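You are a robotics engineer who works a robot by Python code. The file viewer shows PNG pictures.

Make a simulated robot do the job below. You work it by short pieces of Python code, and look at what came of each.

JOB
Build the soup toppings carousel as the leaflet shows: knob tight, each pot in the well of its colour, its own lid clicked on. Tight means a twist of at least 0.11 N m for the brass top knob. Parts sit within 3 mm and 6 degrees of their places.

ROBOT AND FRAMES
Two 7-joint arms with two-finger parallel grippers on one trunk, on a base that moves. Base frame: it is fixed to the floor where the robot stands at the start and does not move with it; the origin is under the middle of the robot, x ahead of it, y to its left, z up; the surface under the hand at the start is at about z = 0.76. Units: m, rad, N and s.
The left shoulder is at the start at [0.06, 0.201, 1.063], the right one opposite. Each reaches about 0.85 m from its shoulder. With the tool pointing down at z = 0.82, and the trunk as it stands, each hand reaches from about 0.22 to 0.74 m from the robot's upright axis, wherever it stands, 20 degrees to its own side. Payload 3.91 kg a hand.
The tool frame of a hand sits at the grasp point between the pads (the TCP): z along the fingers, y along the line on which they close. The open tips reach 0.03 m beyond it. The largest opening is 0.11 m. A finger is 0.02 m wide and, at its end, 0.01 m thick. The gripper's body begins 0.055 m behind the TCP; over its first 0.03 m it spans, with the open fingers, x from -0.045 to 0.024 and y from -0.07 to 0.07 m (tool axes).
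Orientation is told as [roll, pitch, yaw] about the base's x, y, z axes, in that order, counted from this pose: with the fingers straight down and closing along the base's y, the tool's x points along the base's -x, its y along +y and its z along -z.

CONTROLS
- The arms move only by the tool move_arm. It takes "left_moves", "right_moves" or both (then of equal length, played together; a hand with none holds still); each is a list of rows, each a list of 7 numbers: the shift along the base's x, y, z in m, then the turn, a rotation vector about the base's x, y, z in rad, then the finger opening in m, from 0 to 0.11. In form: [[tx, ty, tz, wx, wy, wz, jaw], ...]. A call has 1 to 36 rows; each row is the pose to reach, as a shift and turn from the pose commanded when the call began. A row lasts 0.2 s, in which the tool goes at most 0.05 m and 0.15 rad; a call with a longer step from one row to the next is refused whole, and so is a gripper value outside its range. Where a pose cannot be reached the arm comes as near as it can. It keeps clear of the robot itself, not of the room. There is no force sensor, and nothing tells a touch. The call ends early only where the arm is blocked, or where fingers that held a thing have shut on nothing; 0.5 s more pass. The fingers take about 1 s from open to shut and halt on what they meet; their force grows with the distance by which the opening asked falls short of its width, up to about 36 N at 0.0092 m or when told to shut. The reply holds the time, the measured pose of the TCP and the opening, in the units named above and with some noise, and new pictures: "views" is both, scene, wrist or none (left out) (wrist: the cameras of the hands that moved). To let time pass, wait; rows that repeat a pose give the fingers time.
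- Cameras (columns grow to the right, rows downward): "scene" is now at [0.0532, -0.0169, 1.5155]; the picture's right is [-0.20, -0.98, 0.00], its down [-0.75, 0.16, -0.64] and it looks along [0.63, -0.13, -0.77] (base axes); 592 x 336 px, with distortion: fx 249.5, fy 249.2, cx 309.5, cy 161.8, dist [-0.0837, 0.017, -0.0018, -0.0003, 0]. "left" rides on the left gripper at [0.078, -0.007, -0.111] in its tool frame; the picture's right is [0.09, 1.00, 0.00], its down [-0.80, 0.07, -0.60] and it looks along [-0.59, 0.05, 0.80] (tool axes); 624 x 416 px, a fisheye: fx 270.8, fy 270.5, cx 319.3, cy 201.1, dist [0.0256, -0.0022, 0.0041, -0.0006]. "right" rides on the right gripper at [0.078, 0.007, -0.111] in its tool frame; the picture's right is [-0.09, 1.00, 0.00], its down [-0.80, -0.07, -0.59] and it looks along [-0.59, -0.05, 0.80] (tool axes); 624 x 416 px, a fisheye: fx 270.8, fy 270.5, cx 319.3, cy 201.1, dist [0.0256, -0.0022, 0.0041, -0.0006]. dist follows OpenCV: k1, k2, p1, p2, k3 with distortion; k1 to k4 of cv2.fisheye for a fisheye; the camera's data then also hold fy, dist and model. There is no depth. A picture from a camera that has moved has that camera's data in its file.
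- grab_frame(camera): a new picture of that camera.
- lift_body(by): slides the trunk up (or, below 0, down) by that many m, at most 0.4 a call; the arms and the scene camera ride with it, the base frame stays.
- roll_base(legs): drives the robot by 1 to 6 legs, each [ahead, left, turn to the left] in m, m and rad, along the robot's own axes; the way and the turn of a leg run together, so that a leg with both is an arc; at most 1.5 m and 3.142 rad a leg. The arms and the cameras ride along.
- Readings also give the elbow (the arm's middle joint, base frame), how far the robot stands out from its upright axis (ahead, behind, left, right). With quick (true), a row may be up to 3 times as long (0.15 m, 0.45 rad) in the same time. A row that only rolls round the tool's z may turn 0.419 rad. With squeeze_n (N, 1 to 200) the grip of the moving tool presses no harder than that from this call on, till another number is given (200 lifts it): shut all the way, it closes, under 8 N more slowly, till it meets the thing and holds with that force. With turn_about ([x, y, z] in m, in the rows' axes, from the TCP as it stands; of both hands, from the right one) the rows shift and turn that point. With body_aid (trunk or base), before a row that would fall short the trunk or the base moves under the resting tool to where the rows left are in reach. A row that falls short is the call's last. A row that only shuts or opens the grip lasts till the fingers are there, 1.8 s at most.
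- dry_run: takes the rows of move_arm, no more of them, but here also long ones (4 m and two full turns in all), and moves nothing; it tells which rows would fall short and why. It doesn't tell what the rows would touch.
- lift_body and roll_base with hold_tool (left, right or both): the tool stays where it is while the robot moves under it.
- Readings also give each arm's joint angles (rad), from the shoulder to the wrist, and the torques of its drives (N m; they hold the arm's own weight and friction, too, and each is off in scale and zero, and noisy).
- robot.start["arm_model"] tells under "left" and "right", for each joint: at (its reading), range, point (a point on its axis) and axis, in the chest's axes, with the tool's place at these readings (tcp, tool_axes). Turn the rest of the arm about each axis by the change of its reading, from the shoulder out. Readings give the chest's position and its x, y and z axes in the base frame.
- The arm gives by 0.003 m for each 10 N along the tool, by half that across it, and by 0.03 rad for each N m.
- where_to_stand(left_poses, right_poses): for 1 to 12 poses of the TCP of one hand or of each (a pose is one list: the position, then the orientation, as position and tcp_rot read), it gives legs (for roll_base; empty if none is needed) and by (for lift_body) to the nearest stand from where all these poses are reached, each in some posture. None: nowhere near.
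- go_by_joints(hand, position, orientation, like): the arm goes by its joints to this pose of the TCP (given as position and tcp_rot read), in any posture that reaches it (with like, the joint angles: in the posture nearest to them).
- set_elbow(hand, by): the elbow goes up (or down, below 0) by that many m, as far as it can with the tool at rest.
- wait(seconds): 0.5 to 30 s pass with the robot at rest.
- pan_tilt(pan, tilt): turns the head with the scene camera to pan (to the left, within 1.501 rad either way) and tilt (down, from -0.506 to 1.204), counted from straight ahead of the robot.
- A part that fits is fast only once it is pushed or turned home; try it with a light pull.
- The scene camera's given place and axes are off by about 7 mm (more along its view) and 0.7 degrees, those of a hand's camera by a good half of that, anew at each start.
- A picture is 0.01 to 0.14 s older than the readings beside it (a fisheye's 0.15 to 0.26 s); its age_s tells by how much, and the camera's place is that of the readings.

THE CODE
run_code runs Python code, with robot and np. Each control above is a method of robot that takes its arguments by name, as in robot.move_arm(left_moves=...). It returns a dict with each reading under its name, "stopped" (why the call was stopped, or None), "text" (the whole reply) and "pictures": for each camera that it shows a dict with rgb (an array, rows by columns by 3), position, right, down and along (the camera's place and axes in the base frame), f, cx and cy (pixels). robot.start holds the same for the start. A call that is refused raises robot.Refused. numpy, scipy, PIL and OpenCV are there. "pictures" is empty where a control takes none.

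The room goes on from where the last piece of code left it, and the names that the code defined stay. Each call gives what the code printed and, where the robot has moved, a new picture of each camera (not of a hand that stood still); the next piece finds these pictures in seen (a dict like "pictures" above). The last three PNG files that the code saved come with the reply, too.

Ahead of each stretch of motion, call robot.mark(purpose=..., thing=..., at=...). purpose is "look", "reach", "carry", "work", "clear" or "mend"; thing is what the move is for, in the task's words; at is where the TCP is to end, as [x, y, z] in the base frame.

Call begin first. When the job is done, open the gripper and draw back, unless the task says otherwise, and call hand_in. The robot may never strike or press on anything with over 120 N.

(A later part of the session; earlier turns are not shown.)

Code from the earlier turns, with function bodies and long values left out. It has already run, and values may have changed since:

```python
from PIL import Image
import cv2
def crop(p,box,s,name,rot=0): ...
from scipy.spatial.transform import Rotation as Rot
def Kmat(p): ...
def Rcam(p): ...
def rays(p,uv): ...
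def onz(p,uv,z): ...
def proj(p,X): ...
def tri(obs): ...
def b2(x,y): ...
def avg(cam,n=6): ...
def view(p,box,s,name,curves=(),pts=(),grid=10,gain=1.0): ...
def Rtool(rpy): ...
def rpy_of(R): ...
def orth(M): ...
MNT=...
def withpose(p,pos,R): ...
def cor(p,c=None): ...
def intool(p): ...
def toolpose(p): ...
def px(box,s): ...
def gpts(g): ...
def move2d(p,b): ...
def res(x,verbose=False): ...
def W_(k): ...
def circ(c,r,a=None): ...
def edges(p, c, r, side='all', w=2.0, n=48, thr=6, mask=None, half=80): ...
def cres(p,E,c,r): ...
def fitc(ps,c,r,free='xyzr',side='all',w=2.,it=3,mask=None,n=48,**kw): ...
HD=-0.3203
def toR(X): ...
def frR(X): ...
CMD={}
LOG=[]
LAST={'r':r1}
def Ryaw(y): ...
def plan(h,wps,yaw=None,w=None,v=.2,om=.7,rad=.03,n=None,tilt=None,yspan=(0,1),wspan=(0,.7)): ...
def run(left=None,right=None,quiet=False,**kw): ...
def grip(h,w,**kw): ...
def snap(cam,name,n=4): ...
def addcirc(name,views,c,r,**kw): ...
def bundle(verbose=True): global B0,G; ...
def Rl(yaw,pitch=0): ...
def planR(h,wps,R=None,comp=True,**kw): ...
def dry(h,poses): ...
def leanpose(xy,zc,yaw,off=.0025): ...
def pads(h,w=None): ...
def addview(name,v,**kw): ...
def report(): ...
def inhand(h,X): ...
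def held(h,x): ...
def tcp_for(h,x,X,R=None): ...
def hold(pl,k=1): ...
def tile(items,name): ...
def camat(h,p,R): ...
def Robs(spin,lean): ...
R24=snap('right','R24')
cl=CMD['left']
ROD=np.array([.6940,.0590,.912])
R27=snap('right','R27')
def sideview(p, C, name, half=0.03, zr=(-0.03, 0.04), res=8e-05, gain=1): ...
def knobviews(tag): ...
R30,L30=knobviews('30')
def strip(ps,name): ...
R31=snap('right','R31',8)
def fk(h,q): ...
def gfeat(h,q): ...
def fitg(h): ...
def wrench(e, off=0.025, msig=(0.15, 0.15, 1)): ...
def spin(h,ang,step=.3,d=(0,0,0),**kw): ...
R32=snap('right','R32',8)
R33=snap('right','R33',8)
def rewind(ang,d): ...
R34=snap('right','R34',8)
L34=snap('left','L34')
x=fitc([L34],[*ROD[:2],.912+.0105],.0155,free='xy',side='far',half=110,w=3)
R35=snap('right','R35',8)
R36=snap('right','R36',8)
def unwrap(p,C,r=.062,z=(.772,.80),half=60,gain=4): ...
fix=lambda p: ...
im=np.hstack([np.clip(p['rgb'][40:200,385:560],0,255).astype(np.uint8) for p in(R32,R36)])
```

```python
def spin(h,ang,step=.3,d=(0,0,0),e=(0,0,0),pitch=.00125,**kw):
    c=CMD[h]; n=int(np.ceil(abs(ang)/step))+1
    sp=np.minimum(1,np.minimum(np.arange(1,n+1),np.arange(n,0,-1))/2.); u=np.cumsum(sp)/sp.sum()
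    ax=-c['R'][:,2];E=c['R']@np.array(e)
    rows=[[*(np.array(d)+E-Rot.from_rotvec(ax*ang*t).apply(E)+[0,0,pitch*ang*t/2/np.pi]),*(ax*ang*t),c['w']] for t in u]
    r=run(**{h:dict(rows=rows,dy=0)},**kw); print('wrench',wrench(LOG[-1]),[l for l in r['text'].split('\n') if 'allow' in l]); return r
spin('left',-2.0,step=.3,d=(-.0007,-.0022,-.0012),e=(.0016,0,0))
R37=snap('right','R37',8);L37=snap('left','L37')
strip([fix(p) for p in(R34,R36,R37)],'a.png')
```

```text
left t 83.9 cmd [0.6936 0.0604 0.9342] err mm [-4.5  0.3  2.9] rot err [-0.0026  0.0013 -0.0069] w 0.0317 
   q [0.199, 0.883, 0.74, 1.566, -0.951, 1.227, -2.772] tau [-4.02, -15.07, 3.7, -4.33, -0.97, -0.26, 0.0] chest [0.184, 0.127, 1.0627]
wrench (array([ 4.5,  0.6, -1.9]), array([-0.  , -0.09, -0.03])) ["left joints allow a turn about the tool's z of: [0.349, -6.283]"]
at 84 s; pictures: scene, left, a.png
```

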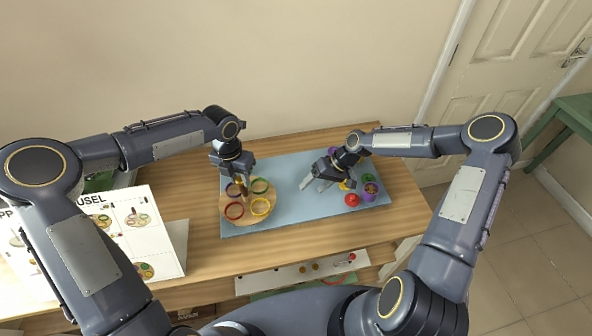

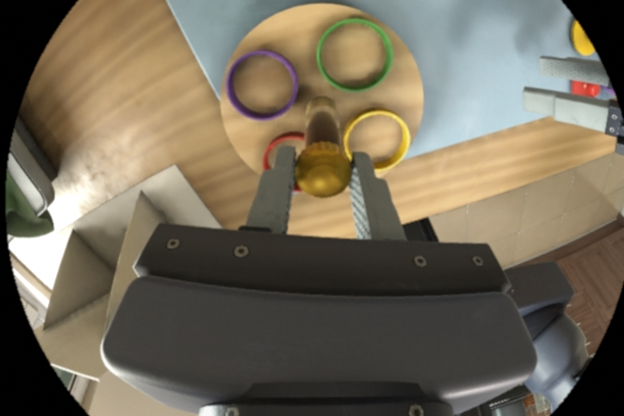

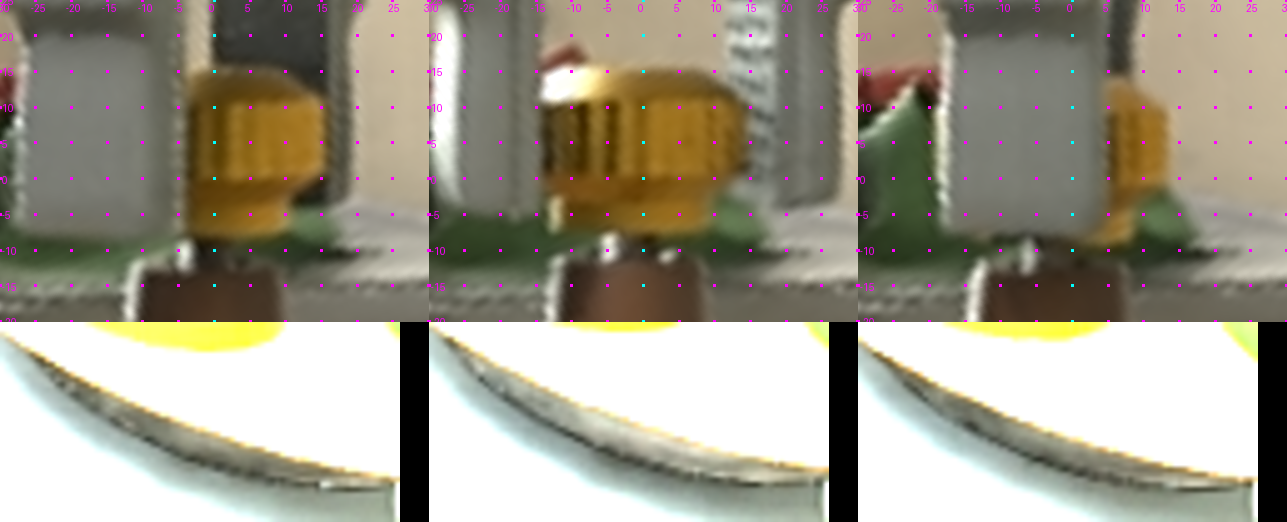

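```python
for h in('left','right'):
    D=[]
    for e in LOG:
        if e['h']!=h: continue
        t,M=MNT[h];R=e['camR']@M.T;p=e['campos']-R@t
        D.append([*(R.T@(e['rp']-p)*1e3),*(Rot.from_matrix(R.T@Rtool(e['rr'])).as_rotvec()*1e3)])
        if h=='left':
            P_,A,T,Rf=fk(h,e['q']);ax=e['cax'].T
            print(e['t'],'yaw',round(rpy_of(R)[2],2),'cmd',np.round((e['cp']-[.694,.06,.935])*1e3,1),'read',np.round((e['rp']-[.694,.06,.935])*1e3,1),'cam',np.round((p-[.694,.06,.935])*1e3,1),'fk',np.round((ax@T+e['chest']-[.694,.06,.935])*1e3,1),'z',np.round(R[:2,2]*1e3,1),np.round(e['cR'][:2,2]*1e3,1),wrench(e)[0])
    print(h,np.mean(D,0),np.std(D,0))
```

```text
5.1 yaw -0.82 cmd [163.8 160.2  95. ] read [163.1 162.5  97.4] cam [163.5 162.   96.3] fk [162.2 163.8  97.9] z [0.4 1.1] [0. 0.] [-0.  -0.1  0.1]
56.3 yaw 0.88 cmd [164.4  23.  -86.3] read [162.6  24.9 -86.1] cam [163.5  24.5 -85.6] fk [162.9  23.  -84. ] z [-3.7 -2.9] [0. 0.] [-0.1 -0.  -0. ]
57.5 yaw 0.88 cmd [ 165.4   25.  -128.5] read [ 165.2   26.7 -128.3] cam [ 165.2   26.3 -127. ] fk [ 165.6   25.1 -126.6] z [4.3 4.3] [3.7 2.9] [ 0.2 -0.1 -0.3]
59.7 yaw 0.88 cmd [ 165.4   25.  -128.5] read [ 165.1   26.8 -128.1] cam [ 165.8   25.  -126.7] fk [ 165.8   24.4 -126. ] z [1.9 1.1] [3.7 2.9] [ 0.2  0.1 -0.1]
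62.9 yaw 2.13 cmd [-0.4 -1.1 14.5] read [ 1.1 -2.5 13.3] cam [ 1.  -1.8 13.5] fk [-1.1 -0.8 15.2] z [-5.   6.6] [-1.6  4.4] [-0.2  0.4  1.4]
63.6 yaw 2.13 cmd [-1.5  2.  13. ] read [-2.9  3.3 14.3] cam [-3.1  1.9 14.6] fk [-2.8  4.3 14.7] z [-6.1  7. ] [-1.6  4.4] [ 0.3 -0.1 -0.6]
64.8 yaw 2.13 cmd [-1.   1.2  3.5] read [-1.1  0.9  4. ] cam [-2.   0.8  6.3] fk [-2.2  2.8  5.9] z [0.5 1.5] [-1.6  4.4] [-1.6 -0.   1.9]
65.7 yaw 2.13 cmd [-0.7  1.  -1.5] read [-1.1  2.5  3.5] cam [-2.4  1.   3.6] fk [-2.6  2.5  4.3] z [4.8 0.8] [-1.6  4.4] [ -1.   -1.6 -11.3]
67.9 yaw -0.07 cmd [-0.7  1.  -1.5] read [0.7 0.5 3.2] cam [ 1.  -0.5  1.7] fk [-0.2  2.   2.7] z [7.4 1.9] [-1.6  4.4] [-6.   1.6 -5.9]
70.0 yaw -1.87 cmd [-0.   0.5 -1.7] read [-0.6 -1.3  1.5] cam [-2.7 -1.5  1.8] fk [-1.9  0.7  2.6] z [ 5.5 -1.7] [-1.6  4.4] [-2.4  3.8 -4.1]
72.1 yaw 2.31 cmd [ 0.4 -0.1 -1.9] read [-0.9  1.3  0.5] cam [-3.1  2.1  2.4] fk [-2.6  2.3  2. ] z [1.2 4.5] [-1.6  4.4] [ 1.  -0.3 -6.1]
72.6 yaw 2.31 cmd [ 0.4 -0.1 -1.9] read [-0.5  1.4 -1.6] cam [-1.8  0.3 -0.9] fk [-2.   2.7 -0.9] z [0.5 4.5] [-1.6  4.4] [-0.2 -0.1 -0.6]
76.6 yaw 2.03 cmd [-0.4  1.   0.6] read [-1.1  2.8  1.1] cam [-2.6  1.8  1.8] fk [-1.8  3.1  2.5] z [-4.1  5.7] [-1.6  4.4] [-0.2  0.   0.2]
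78.1 yaw 2.03 cmd [-0.1  1.2  1.6] read [-1.2  4.   2.8] cam [-2.7  1.7  4. ] fk [-2.8  4.4  3.6] z [-1.6  7.5] [-1.6  4.4] [ 2.2 -2.2 -2.2]
80.1 yaw 0.03 cmd [0.3 0.8 1.2] read [ 0.6 -1.8  2.3] cam [ 1.  -1.4  3.3] fk [-1.3 -0.9  3. ] z [-1.7  5.1] [-1.6  4.4] [-2.5  2.7  1.8]
82.0 yaw -1.98 cmd [ 0.8 -0.1  0.8] read [-2.  -1.2  2.4] cam [-3.8 -2.9  2.7] fk [-3.4 -1.2  3.3] z [-4.3  5.1] [-1.6  4.4] [ 4.   3.4 -2.2]
83.9 yaw 2.31 cmd [-0.4  0.4 -0.8] read [-4.5  1.2  1.7] cam [-4.9  0.6  2.1] fk [-5.   1.3  1.1] z [-2.9  1.8] [-1.6  4.4] [ 4.5  0.6 -1.9]
left [ 0.1981 -0.2609  0.5845  0.5531 -0.85   -0.3601] [0.9514 1.2623 0.9106 1.2774 1.4982 1.1803]
right [-0.0816  0.4246  0.0691  1.4821  0.4612  0.3612] [0.852  0.8744 0.8487 1.6116 1.4548 1.0595]
at 84 s; pictures: none, as the robot has not moved
```

```python
rewind(6.0,(-.0012,.0008,.003))
R38=snap('right','R38',8);L38=snap('left','L38')
def knobfit(L,zk):
    x=fitc([L],onz(L,(322.5,170),zk),.0155,free='xy',side='far',half=100,w=3);print(x,fitc.q,inhand('left',x[:3]));return x
x=knobfit(L38,.9215)
strip([fix(p) for p in(R34,R37,R38)],'a.png')
view(L38,(250,110,390,220),6,'b.png',curves=[circ(x[:3],.0155),circ(x[:3]-[0,0,.0105],.0155)]+pads('left'))
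```

```text
left t 88.5 cmd [0.6924 0.0612 0.9372] err mm [-0.7  0.3  1.8] rot err [-0.0016 -0.0025  0.0038] w 0.044 
   q [-0.637, 0.812, -0.546, 1.566, 0.054, 0.925, 2.543] tau [-4.7, -12.09, -0.28, -4.94, 0.0, -0.05, 0.01] chest [0.1838, 0.1268, 1.064]
[0.6902 0.0612 0.9215 0.0155] (22, 0.32) [-0.0005  0.0015  0.0174]
at 89 s; pictures: scene, left, a.png, b.png
```

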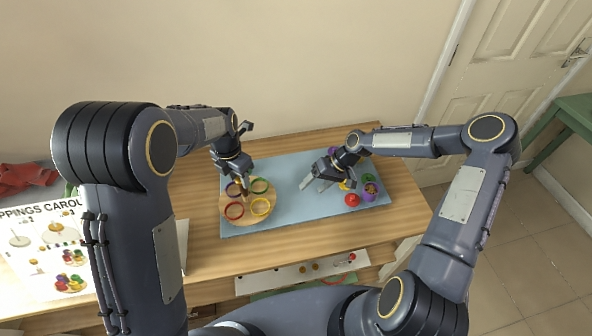

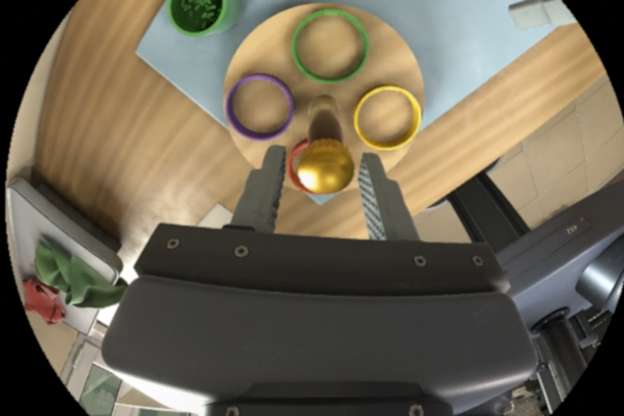

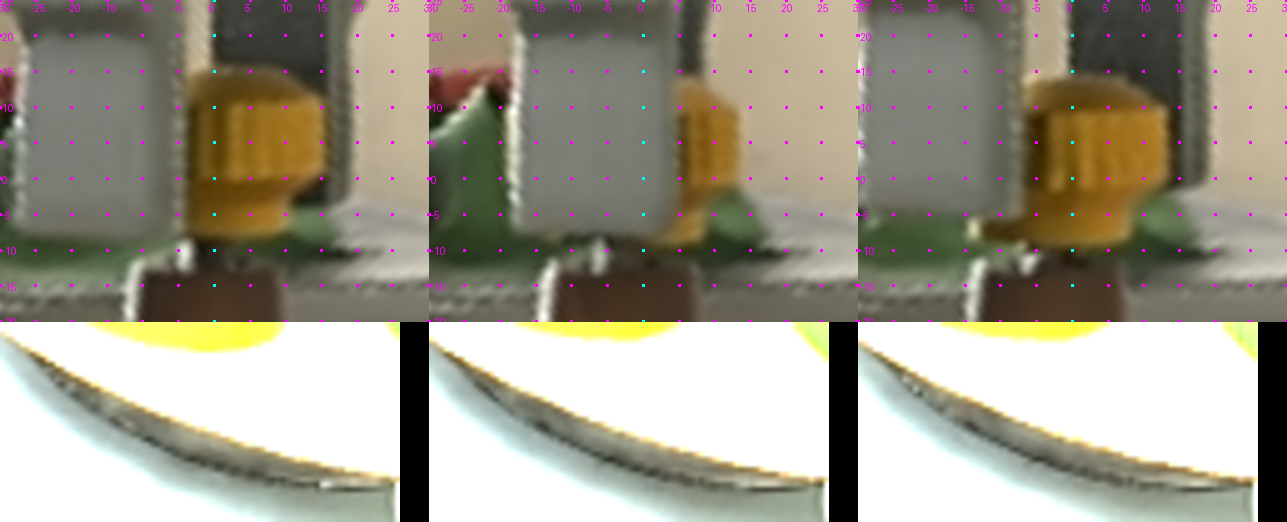

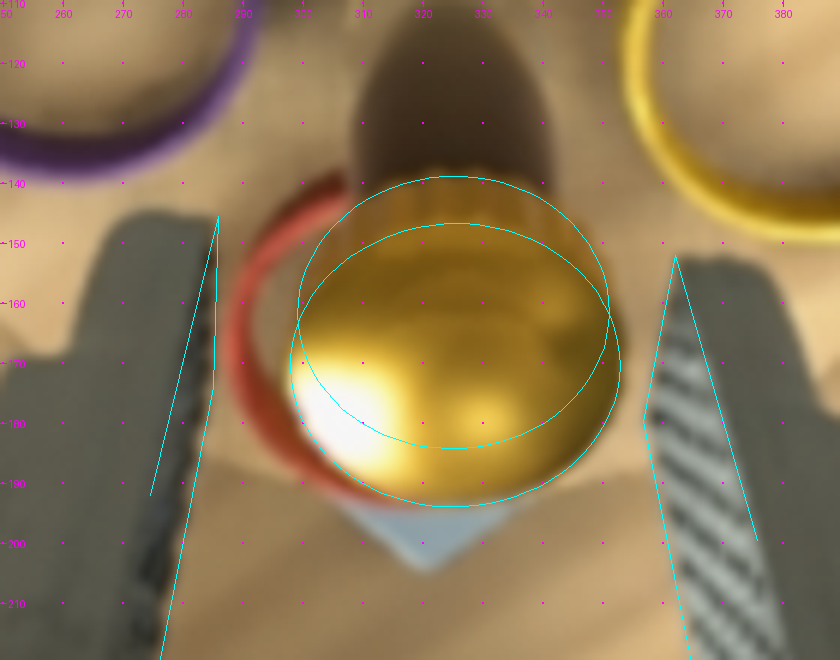

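```python
d=cl['mR']@[0,.0015,0]
run(left=dict(rows=[[*d,0,0,0,.038],[*d,0,0,0,0]],dy=0),squeeze_n=14);print(wrench(LOG[-1]))
ps=[]
for k in range(3):
    f,m=wrench(LOG[-1])
    if k and m[2]<-.12: break
    ff=[(.0006,-.0002),(.0002,-.0008),(0,0)][k]
    spin('left',-2.0,step=.33,d=(ff[0]-f[0]*.00017,ff[1]-f[1]*.00017,np.clip((-7-f[2])*.0003,-.0022,0)))
    ps.append(fix(snap('right','R39_%d'%k,8)))
strip(ps,'a.png')
```

```text
left t 89.8 cmd [0.6911 0.0605 0.9372] err mm [-1.8  0.6  1.4] rot err [-0.0001  0.0022  0.0018] w 0.0303 
   q [-0.641, 0.812, -0.548, 1.567, 0.052, 0.93, 2.545] tau [-4.64, -13.25, -1.14, -5.05, -0.19, -0.22, 0.07] chest [0.1837, 0.1267, 1.0639]
(array([1.3, 0.9, 0.4]), array([ 0.01, -0.09,  0.04]))
left t 91.8 cmd [0.6914 0.0601 0.9346] err mm [ 0.6 -0.4  3.8] rot err [-0.0034 -0.0078 -0.0009] w 0.0302 
   q [-0.319, 0.742, -0.059, 1.562, -0.37, 0.962, 0.855] tau [-3.85, -10.68, 1.71, -1.28, 0.32, 1.24, 0.0] chest [0.1846, 0.1273, 1.0618]
wrench (array([-4.8,  2.6, -4.6]), array([ 0.04, -0.06, -0.03])) ["left joints allow a turn about the tool's z of: [4.363, -3.142]"]
left t 93.7 cmd [0.6924 0.0589 0.9335] err mm [-4.1 -0.4  6.2] rot err [-0.0034  0.0015 -0.001 ] w 0.0303 
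   q [-0.019, 0.785, 0.394, 1.56, -0.7, 1.08, -0.915] tau [-1.74, -12.54, 0.83, -4.0, -1.16, 0.24, 0.02] chest [0.183, 0.1274, 1.063]
wrench (array([ 4.5,  3.4, -6.3]), array([ 0.04, -0.06, -0.01])) ["left joints allow a turn about the tool's z of: [2.269, -5.061]"]
left t 95.7 cmd [0.6917 0.0583 0.9329] err mm [-2.2  2.6  3.6] rot err [0.0055 0.0039 0.006 ] w 0.0303 
   q [0.201, 0.892, 0.75, 1.559, -0.96, 1.244, -2.754] tau [-5.16, -12.23, 4.66, -3.64, -0.64, -1.68, -0.04] chest [0.1828, 0.1275, 1.0637]
wrench (array([ 4.9, -5.6, -7.8]), array([-0.02, -0.14, -0.08])) ["left joints allow a turn about the tool's z of: [0.349, -6.283]"]
at 96 s; pictures: scene, left, a.png
```

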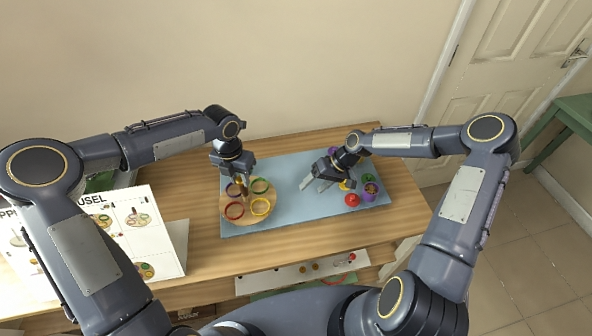

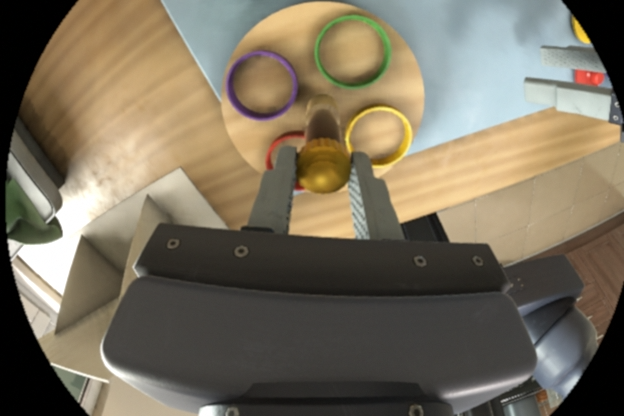

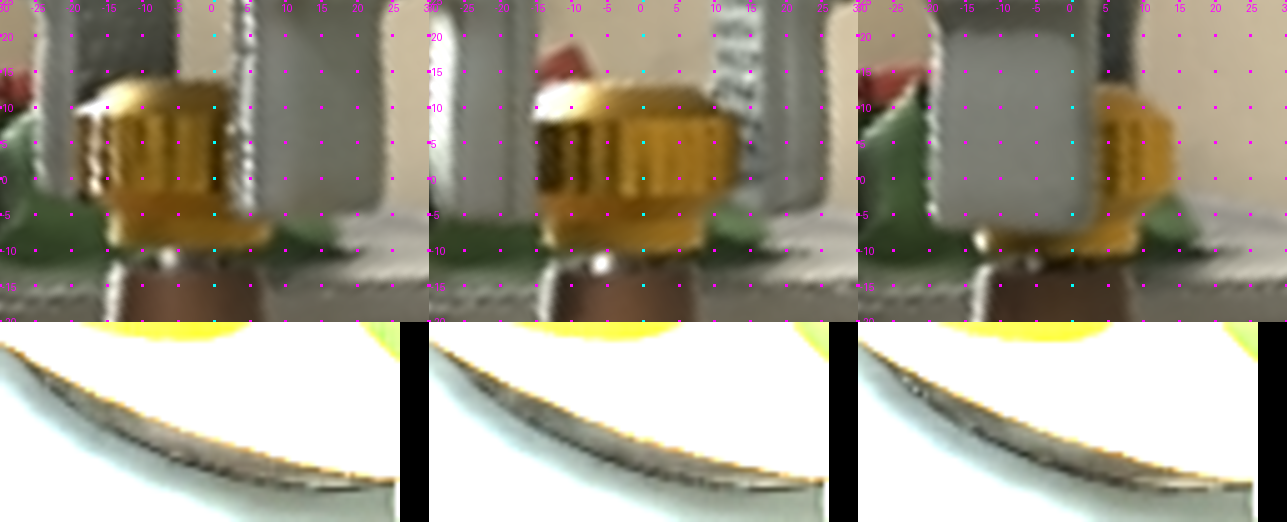

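```python
rewind(6.0,(-.0002,.0014,.0025))
R40=snap('right','R40',8);L40=snap('left','L40')
x=knobfit(L40,.9202)
strip([fix(p) for p in(R34,R38,R40)],'a.png')
view(L40,(250,110,390,220),6,'b.png',curves=[circ(x[:3],.0155),circ(x[:3]-[0,0,.0105],.0155)]+pads('left'))
sideview(fix(R40),ROD,'c.png',half=.035,zr=(-.02,.025))
```

```text
left t 100.5 cmd [0.6915 0.0597 0.9354] err mm [-1.4  0.7  2.3] rot err [-0.0044  0.0049  0.0051] w 0.0444 
   q [-0.625, 0.817, -0.531, 1.557, 0.049, 0.929, 2.55] tau [-5.21, -12.43, -0.47, -4.47, 0.14, 0.02, 0.02] chest [0.1837, 0.1264, 1.0627]
[0.688  0.0626 0.9202 0.0155] (16, 0.12) [-0.0028  0.0008  0.0175]
at 100 s; pictures: scene, left, a.png, b.png, c.png
```

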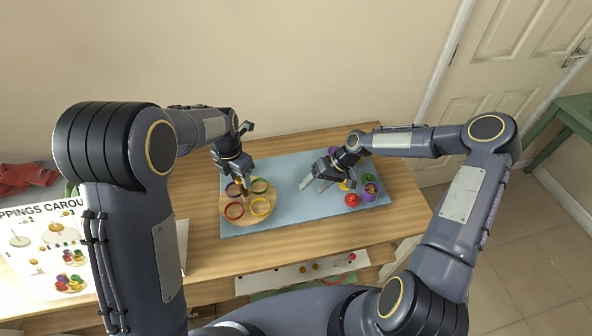

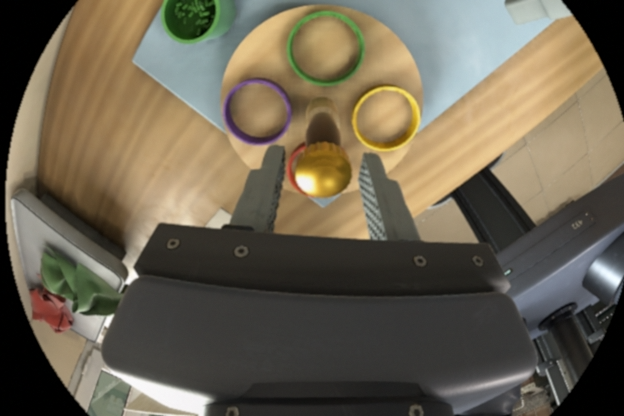

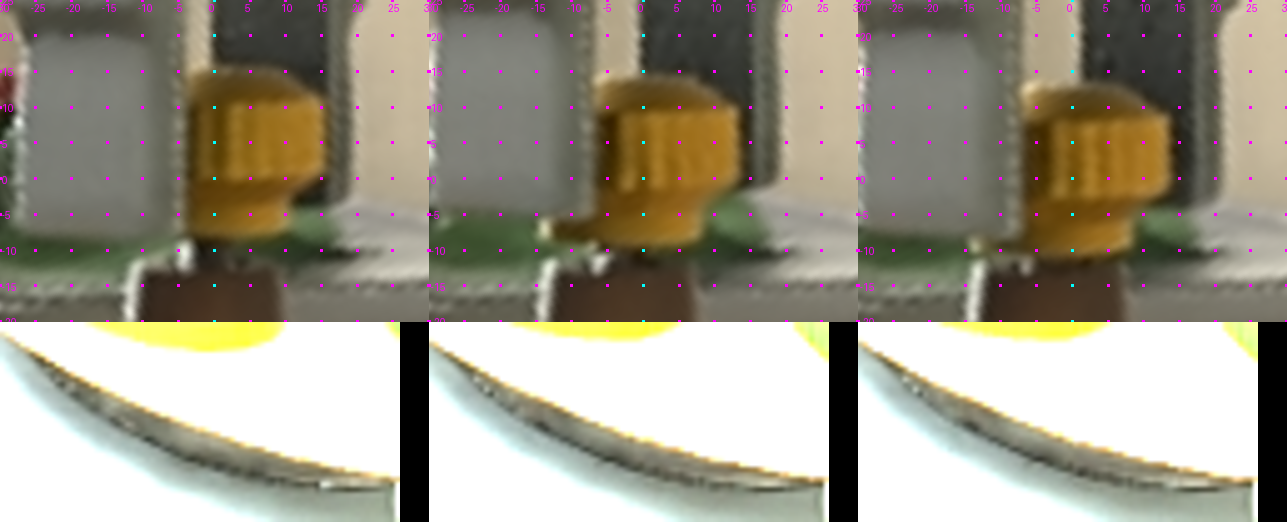

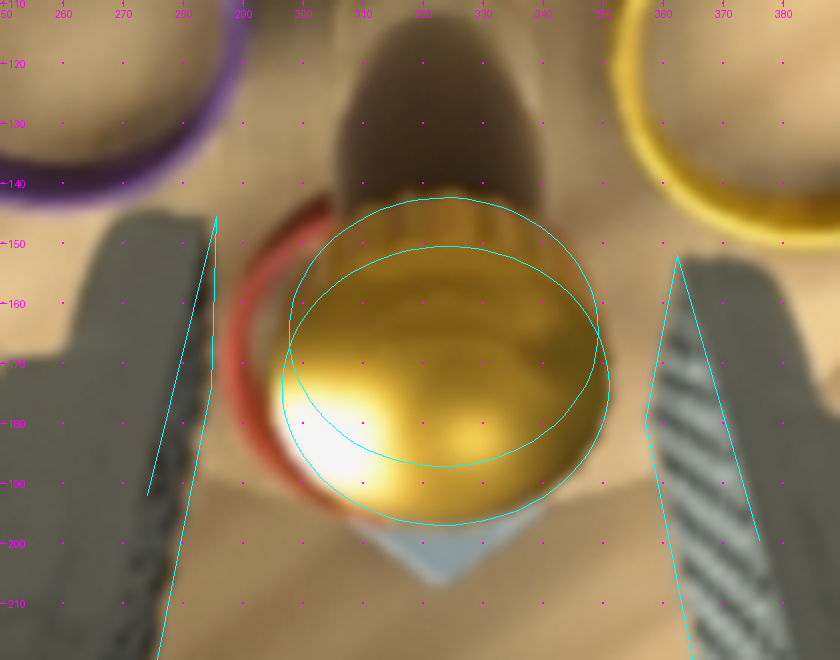

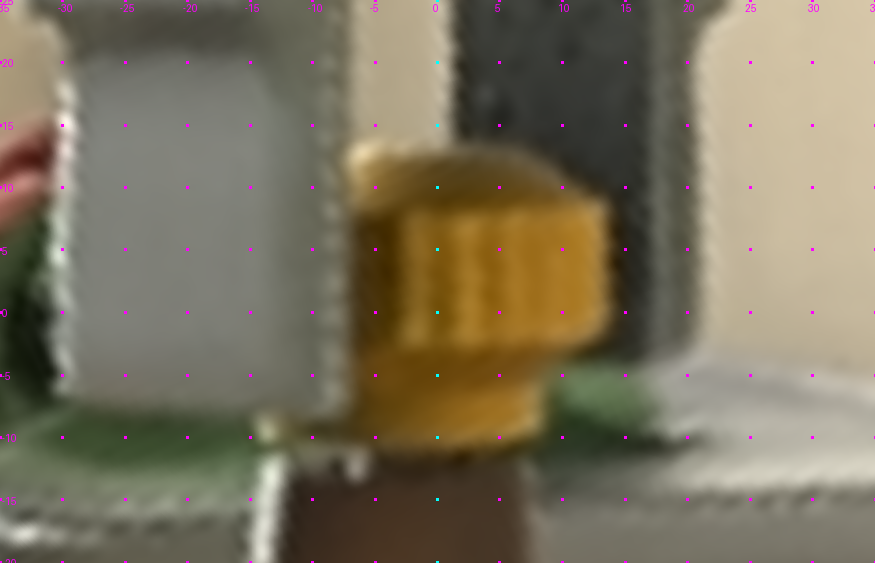

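```python
d=cl['mR']@[-.0012,.0002,0]
run(left=dict(rows=[[*d,0,0,0,.038],[*d,0,0,0,0]],dy=0),squeeze_n=14);print(wrench(LOG[-1]))
ps=[]
for k in range(4):
    f,m=wrench(LOG[-1])
    if k and m[2]<-.12: break
    spin('left',-1.5,step=.3,d=(-f[0]*.0001,-f[1]*.0001,np.clip((-7-f[2])*.0003,-.0022,0)))
    ps.append(fix(snap('right','R41_%d'%k,8)))
strip(ps[-3:],'a.png')
```

```text
left t 101.7 cmd [0.6908 0.0607 0.9354] err mm [-1.6  0.7  0.8] rot err [-0.0009  0.0045 -0.0001] w 0.0318 
   q [-0.625, 0.813, -0.531, 1.566, 0.045, 0.925, 2.548] tau [-4.37, -12.46, -0.84, -5.24, -0.1, -0.14, 0.02] chest [0.1836, 0.1264, 1.0627]
(array([ 1.3,  0.5, -0.4]), array([ 0.02,  0.02, -0.  ]))
left t 103.3 cmd [0.6906 0.0606 0.9331] err mm [ 0.7 -0.1  2.8] rot err [-0.0012 -0.0037  0.0033] w 0.0317 
   q [-0.4, 0.756, -0.182, 1.564, -0.272, 0.939, 1.286] tau [-4.8, -10.77, 2.04, -2.62, 0.45, 0.94, 0.02] chest [0.1841, 0.1266, 1.0627]
wrench (array([-4.1,  0.6, -2.8]), array([ 0.11,  0.  , -0.01])) ["left joints allow a turn about the tool's z of: [4.887, -2.618]"]
left t 104.8 cmd [0.691  0.0606 0.9315] err mm [-0.  -1.9  3.8] rot err [-0.0063 -0.0069  0.0013] w 0.0317 
   q [-0.157, 0.754, 0.182, 1.566, -0.553, 1.005, -0.012] tau [-2.98, -9.94, 1.48, -0.81, 0.14, 1.15, 0.01] chest [0.184, 0.1278, 1.0632]
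wrench (array([-3.4,  3.3, -7.6]), array([ 0.06, -0.08, -0.03])) ["left joints allow a turn about the tool's z of: [3.316, -4.189]"]
left t 106.3 cmd [0.6914 0.0603 0.9312] err mm [-1.7 -1.9  3.6] rot err [-0.006  -0.0015 -0.0022] w 0.0317 
   q [0.054, 0.808, 0.499, 1.569, -0.782, 1.108, -1.363] tau [-2.08, -12.77, 1.5, -3.25, -0.77, 0.68, 0.04] chest [0.1839, 0.1273, 1.0625]
wrench (array([ 2.2,  4.1, -5. ]), array([ 0.02, -0.04,  0.01])) ["left joints allow a turn about the tool's z of: [1.745, -5.585]"]
left t 107.9 cmd [0.6912 0.0598 0.9303] err mm [-1.5  1.3  4.6] rot err [ 0.0012 -0.0008 -0.0017] w 0.0317 
   q [0.209, 0.897, 0.759, 1.566, -0.972, 1.239, -2.754] tau [-4.51, -11.59, 4.06, -2.73, -0.21, -0.26, -0.01] chest [0.1839, 0.1278, 1.0625]
wrench (array([ 1.3, -1.2, -6. ]), array([ 0.08, -0.06, -0.04])) ["left joints allow a turn about the tool's z of: [0.349, -6.283]"]
at 108 s; pictures: scene, left, a.png
```

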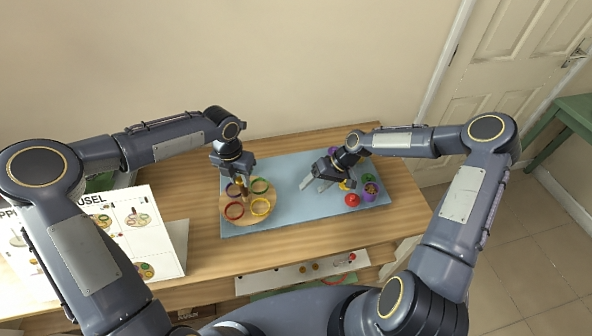

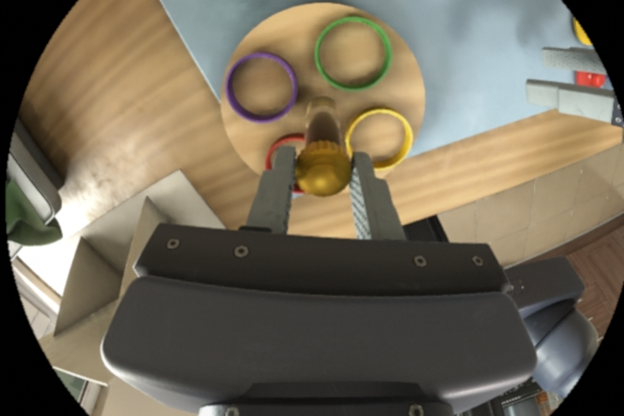

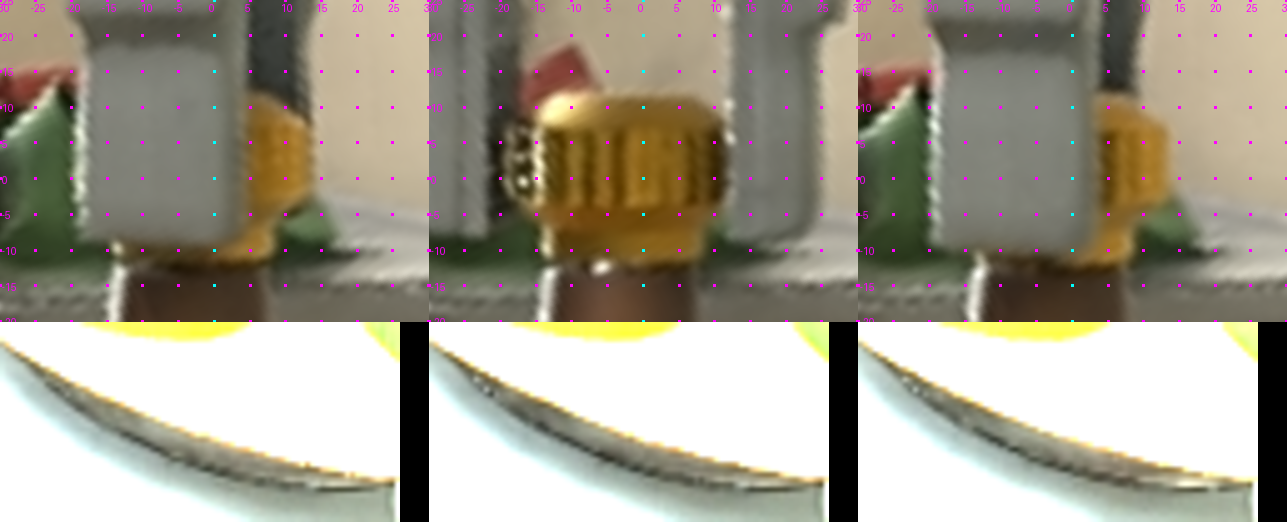

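```python
rewind(6.0,(-.0003,.0008,.0035))
R42=snap('right','R42',8);L42=snap('left','L42')
x=knobfit(L42,.919)
strip([fix(p) for p in(R38,R40,R42)],'a.png')
view(L42,(250,110,390,220),6,'b.png',curves=[circ(x[:3],.0155),circ(x[:3]-[0,0,.0105],.0155)]+pads('left'))
```

```text
left t 112.4 cmd [0.6909 0.0606 0.9338] err mm [-1.3 -1.5  0.2] rot err [-0.0008  0.0043  0.0061] w 0.0436 
   q [-0.627, 0.815, -0.531, 1.567, 0.047, 0.922, 2.555] tau [-4.9, -12.29, -0.3, -5.05, 0.04, 0.08, -0.01] chest [0.1841, 0.1272, 1.062]
[0.6907 0.0597 0.919  0.0155] (23, 0.24) [ 0.     -0.0013  0.0151]
at 112 s; pictures: scene, left, a.png, b.png
```

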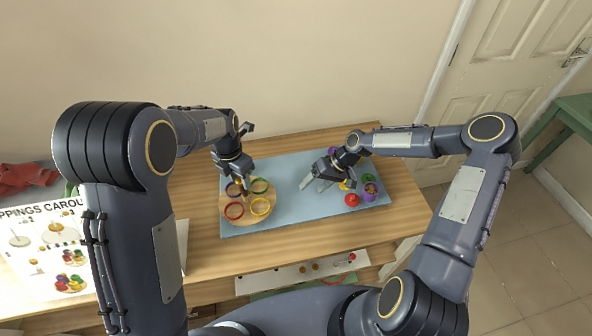

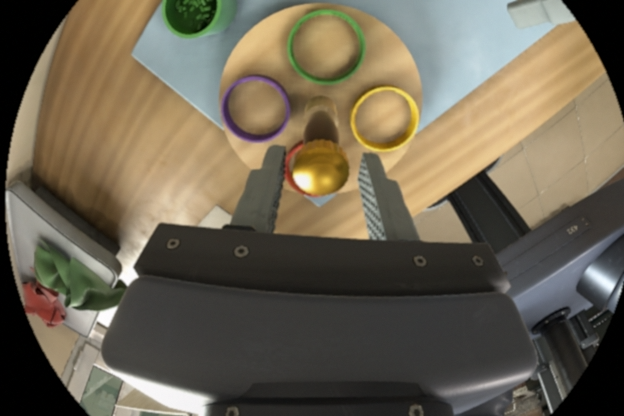

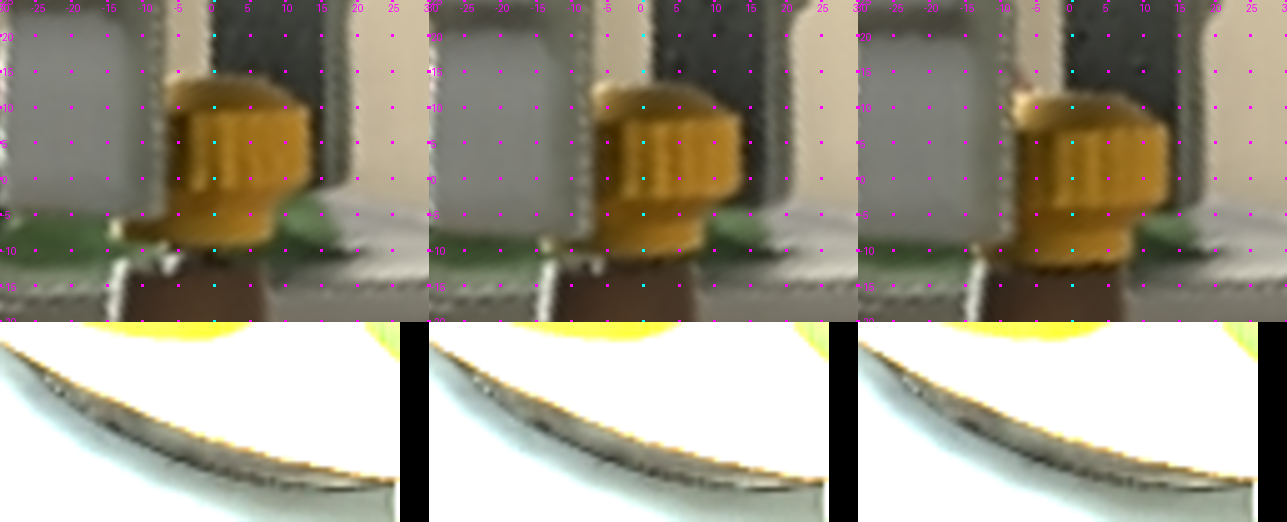

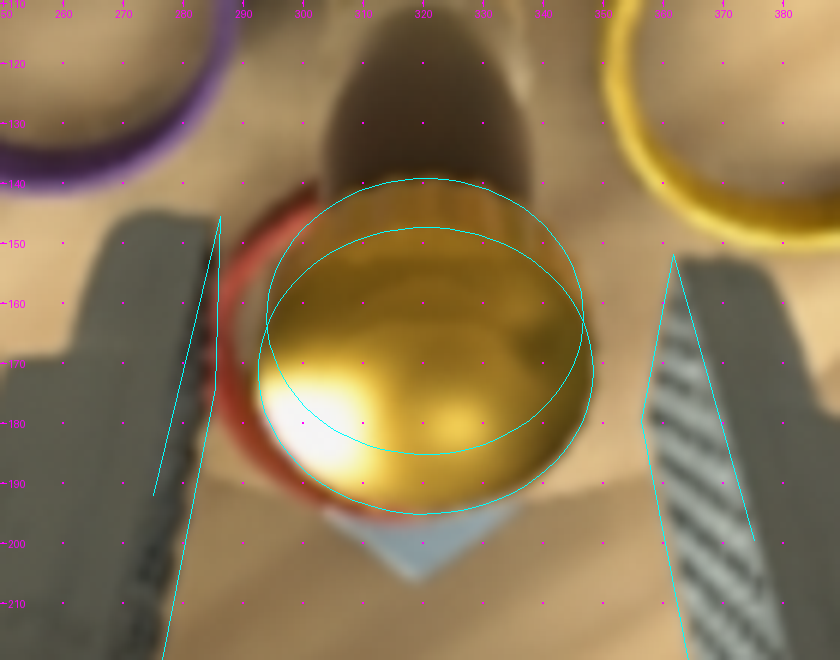

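```python
d=cl['mR']@[.0008,-.0009,0]
run(left=dict(rows=[[*d,0,0,0,.038],[*d,0,0,0,0]],dy=0),squeeze_n=13);print(wrench(LOG[-1]))
ps=[]
for k in range(8):
    f,m=wrench(LOG[-1])
    if k and m[2]<-.10: break
    spin('left',-.75,step=.25,d=(-f[0]*.0001,-f[1]*.0001,np.clip((-6-f[2])*.0003,-.002,0)))
    ps.append(fix(snap('right','R43_%d'%k,8)))
strip(([fix(R42)]+ps)[-3:],'a.png')
```

```text
left t 114.1 cmd [0.692  0.0603 0.9338] err mm [-1.3 -0.1  1.7] rot err [-0.0014  0.0026 -0.0034] w 0.0307 
   q [-0.625, 0.815, -0.531, 1.564, 0.045, 0.922, 2.548] tau [-4.55, -13.1, -1.09, -4.92, -0.2, -0.08, 0.06] chest [0.1841, 0.1271, 1.062]
(array([0.9, 1.2, 0.4]), array([ 0.02, -0.07,  0.03]))
left t 115.3 cmd [0.6919 0.0602 0.9318] err mm [-0.7 -0.3  3.3] rot err [-0.002   0.0019 -0.0018] w 0.0307 
   q [-0.494, 0.775, -0.323, 1.562, -0.147, 0.927, 1.941] tau [-4.11, -11.75, 0.84, -4.34, 0.02, -0.25, 0.0] chest [0.1834, 0.1269, 1.0622]
wrench (array([ 1. , -0.6, -3.9]), array([ 0.01, -0.03, -0.03])) ["left joints allow a turn about the tool's z of: [5.585, -1.92]"]
left t 116.4 cmd [0.6918 0.0603 0.931 ] err mm [-1.3  0.6  1.7] rot err [-0.003  -0.0022  0.0063] w 0.032 
   q [-0.379, 0.756, -0.152, 1.567, -0.293, 0.937, 1.306] tau [-4.4, -12.1, 1.67, -3.32, -0.06, 0.21, -0.2] chest [0.1837, 0.1269, 1.0622]
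wrench (array([-0.9,  0.5, -3.2]), array([ 0.01, -0.08, -0.23])) ["left joints allow a turn about the tool's z of: [4.887, -2.618]"]
at 116 s; pictures: scene, left, a.png
```

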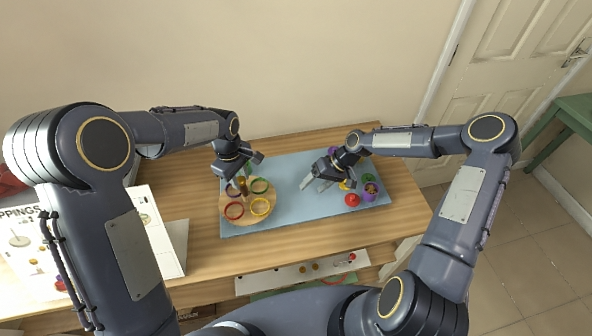

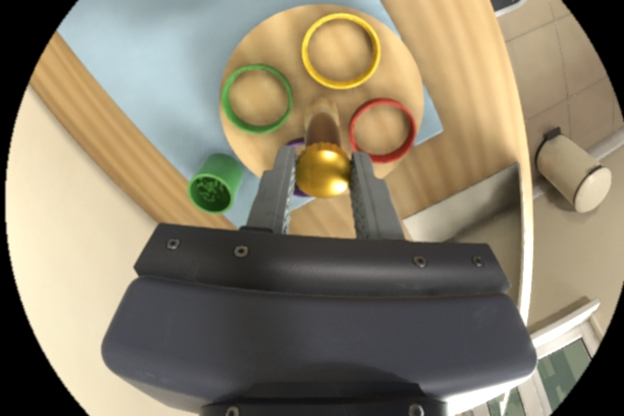

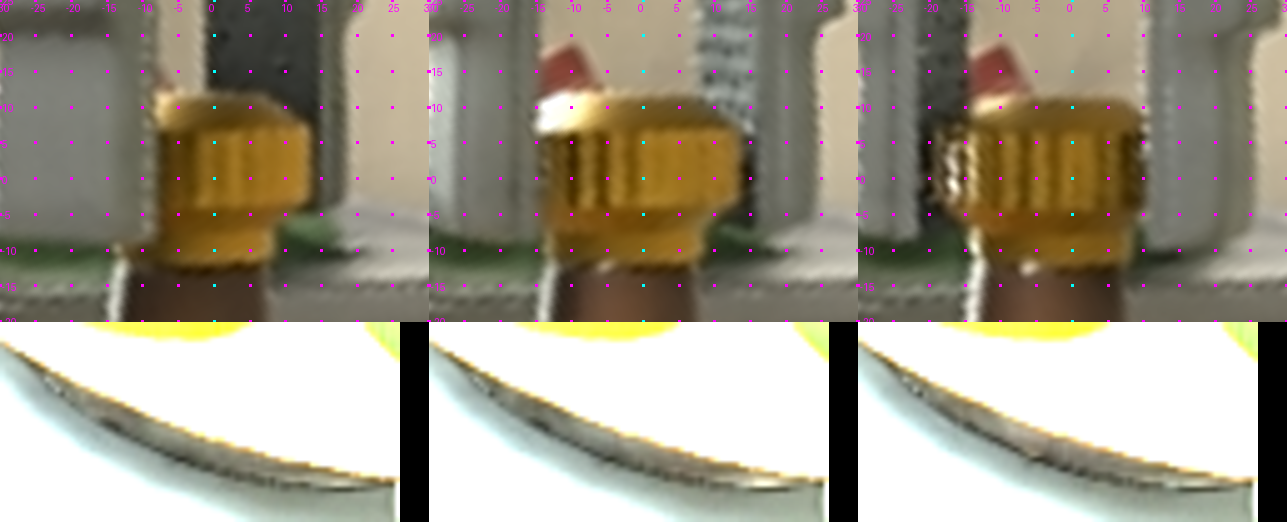

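```python
r=robot.wait(seconds=.5);print(r['left_joint torques'],r['left_width'])
L44=snap('left','L44');R44=snap('right','R44')
def colmask(im,col):
    hsv=cv2.cvtColor(np.clip(im,0,255).astype(np.uint8),cv2.COLOR_RGB2HSV);H,S_,V_=hsv[...,0].astype(int),hsv[...,1],hsv[...,2]
    return {'red':((H<7)|(H>172))&(S_>110),'green':(H>40)&(H<85)&(S_>70),'purple':(H>120)&(H<165)&(S_>50),'yellow':(H>19)&(H<33)&(S_>160)}[col]
def trayfit(p,c0,mask=None):
    x=fitc([p],[*c0[:2],.810],.095,free='xyz',w=4,mask=mask,n=96);print('tray',x,fitc.q);return x
T=trayfit(L44,[.691,.060],mask=lambda E:E[:,1]<145)
for n,uv in dict(green=(256,99),yellow=(341,51),red=(382,130)).items():
    x=fitc([L44],onz(L44,uv,.8225),.0303,free='xy',w=2,side='far',half=110);print(n,x,fitc.q,np.linalg.norm(x[:2]-T[:2]),np.degrees(np.arctan2(*(x[:2]-T[:2])[::-1])-HD))
view(L44,(200,0,440,200),5,'a.png',curves=[circ(T[:3],T[3])])
```

```text
[-4.79, -11.72, 1.57, -3.24, 0.07, 0.4, -0.15] 0.0317
tray [0.6908 0.0607 0.8106 0.095 ] (56, 0.06)
green [0.714  0.0062 0.8225 0.0303] (21, 0.18) 0.0592199214409948 -48.582072754403264
yellow [0.639  0.0377 0.8225 0.0303] (19, 0.29) 0.05668016777913209 -137.6464579623303
red [0.6683 0.1124 0.8225 0.0303] (19, 0.37) 0.05636003434826429 131.873472449502
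at 117 s; pictures: scene, a.png
```

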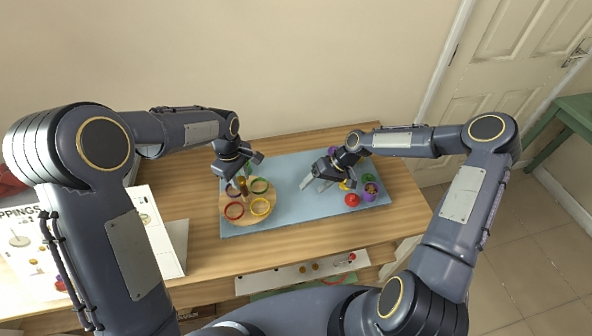

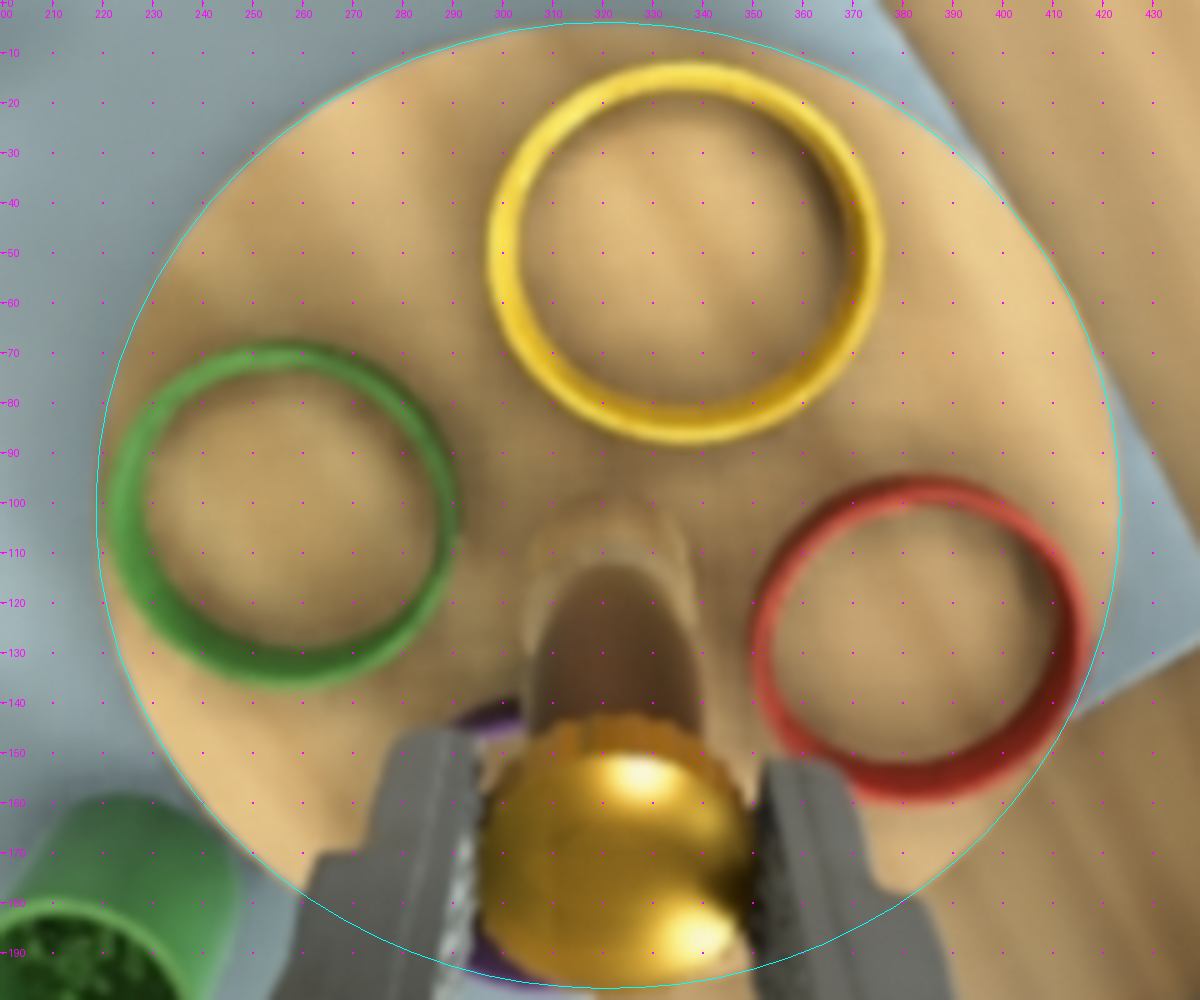

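```python
spin('left',-.12,step=.1)
R45=snap('right','R45',8);L45=snap('left','L45')
strip([fix(p) for p in(R42,R44,R45)],'a.png')
```

```text
left t 117.7 cmd [0.6918 0.0603 0.931 ] err mm [-0.2  0.3  3.2] rot err [-0.0019  0.003   0.0088] w 0.0319 
   q [-0.358, 0.757, -0.124, 1.562, -0.312, 0.948, 1.203] tau [-3.84, -11.44, 1.14, -3.37, -0.09, 0.56, -0.13] chest [0.1836, 0.1267, 1.0622]
wrench (array([-1. ,  1.7, -3.3]), array([ 0.04,  0.03, -0.16])) ["left joints allow a turn about the tool's z of: [4.712, -2.793]"]
at 118 s; pictures: scene, left, a.png
```

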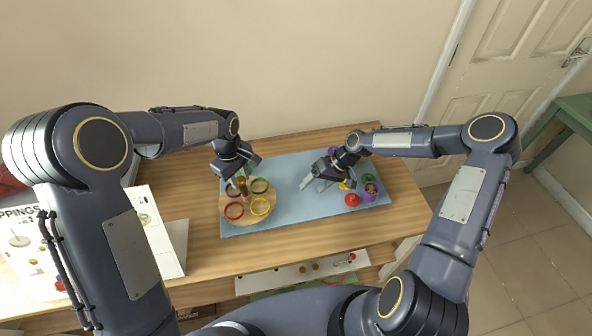

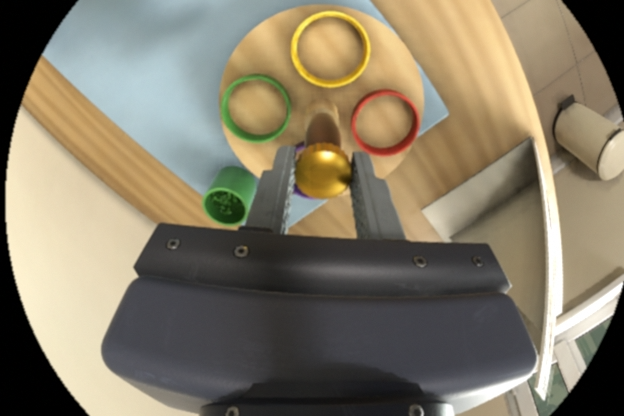

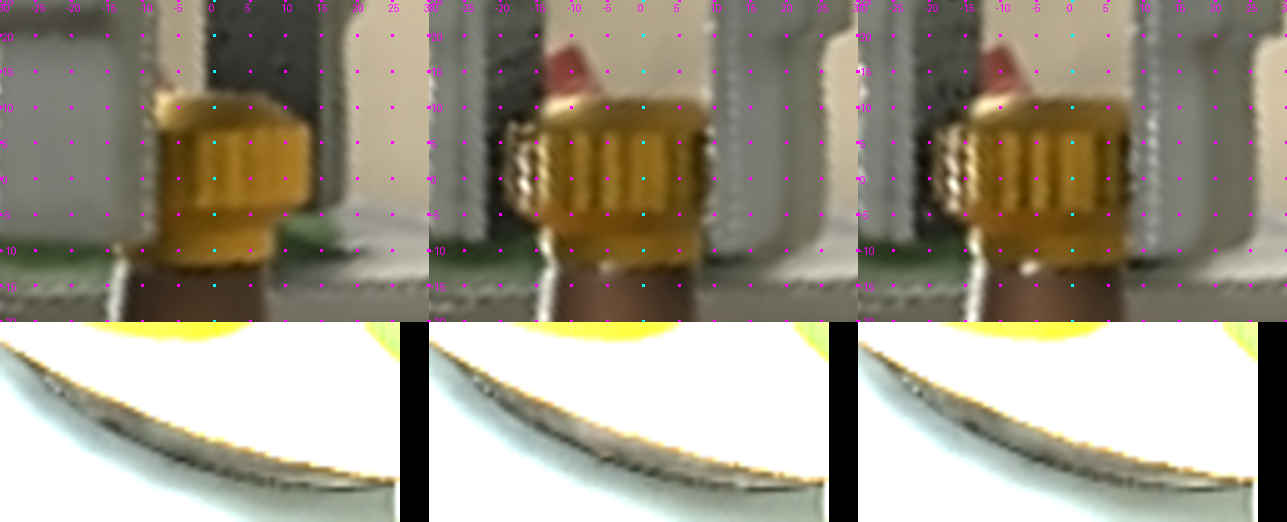

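```python
ax=-cl['R'][:,2]
rows=[[0,0,-.0007,*(ax*a),0] for a in(0,-.05,-.15,-.25,-.30)]
run(left=dict(rows=rows,dy=0),squeeze_n=20);print(wrench(LOG[-1]))
R46=snap('right','R46',8);L46=snap('left','L46')
strip([fix(p) for p in(R44,R45,R46)],'a.png')
```

```text
left t 119.3 cmd [0.6918 0.0603 0.9303] err mm [-1.5  0.6  3.4] rot err [-0.0066  0.002  -0.0006] w 0.0304 
   q [-0.309, 0.752, -0.054, 1.566, -0.368, 0.953, 0.934] tau [-3.98, -12.19, 0.89, -2.94, -0.17, 0.97, -0.12] chest [0.1839, 0.1265, 1.0622]
(array([-2. ,  3.3, -1.7]), array([ 0.05, -0.01, -0.15]))
at 119 s; pictures: scene, left, a.png
```

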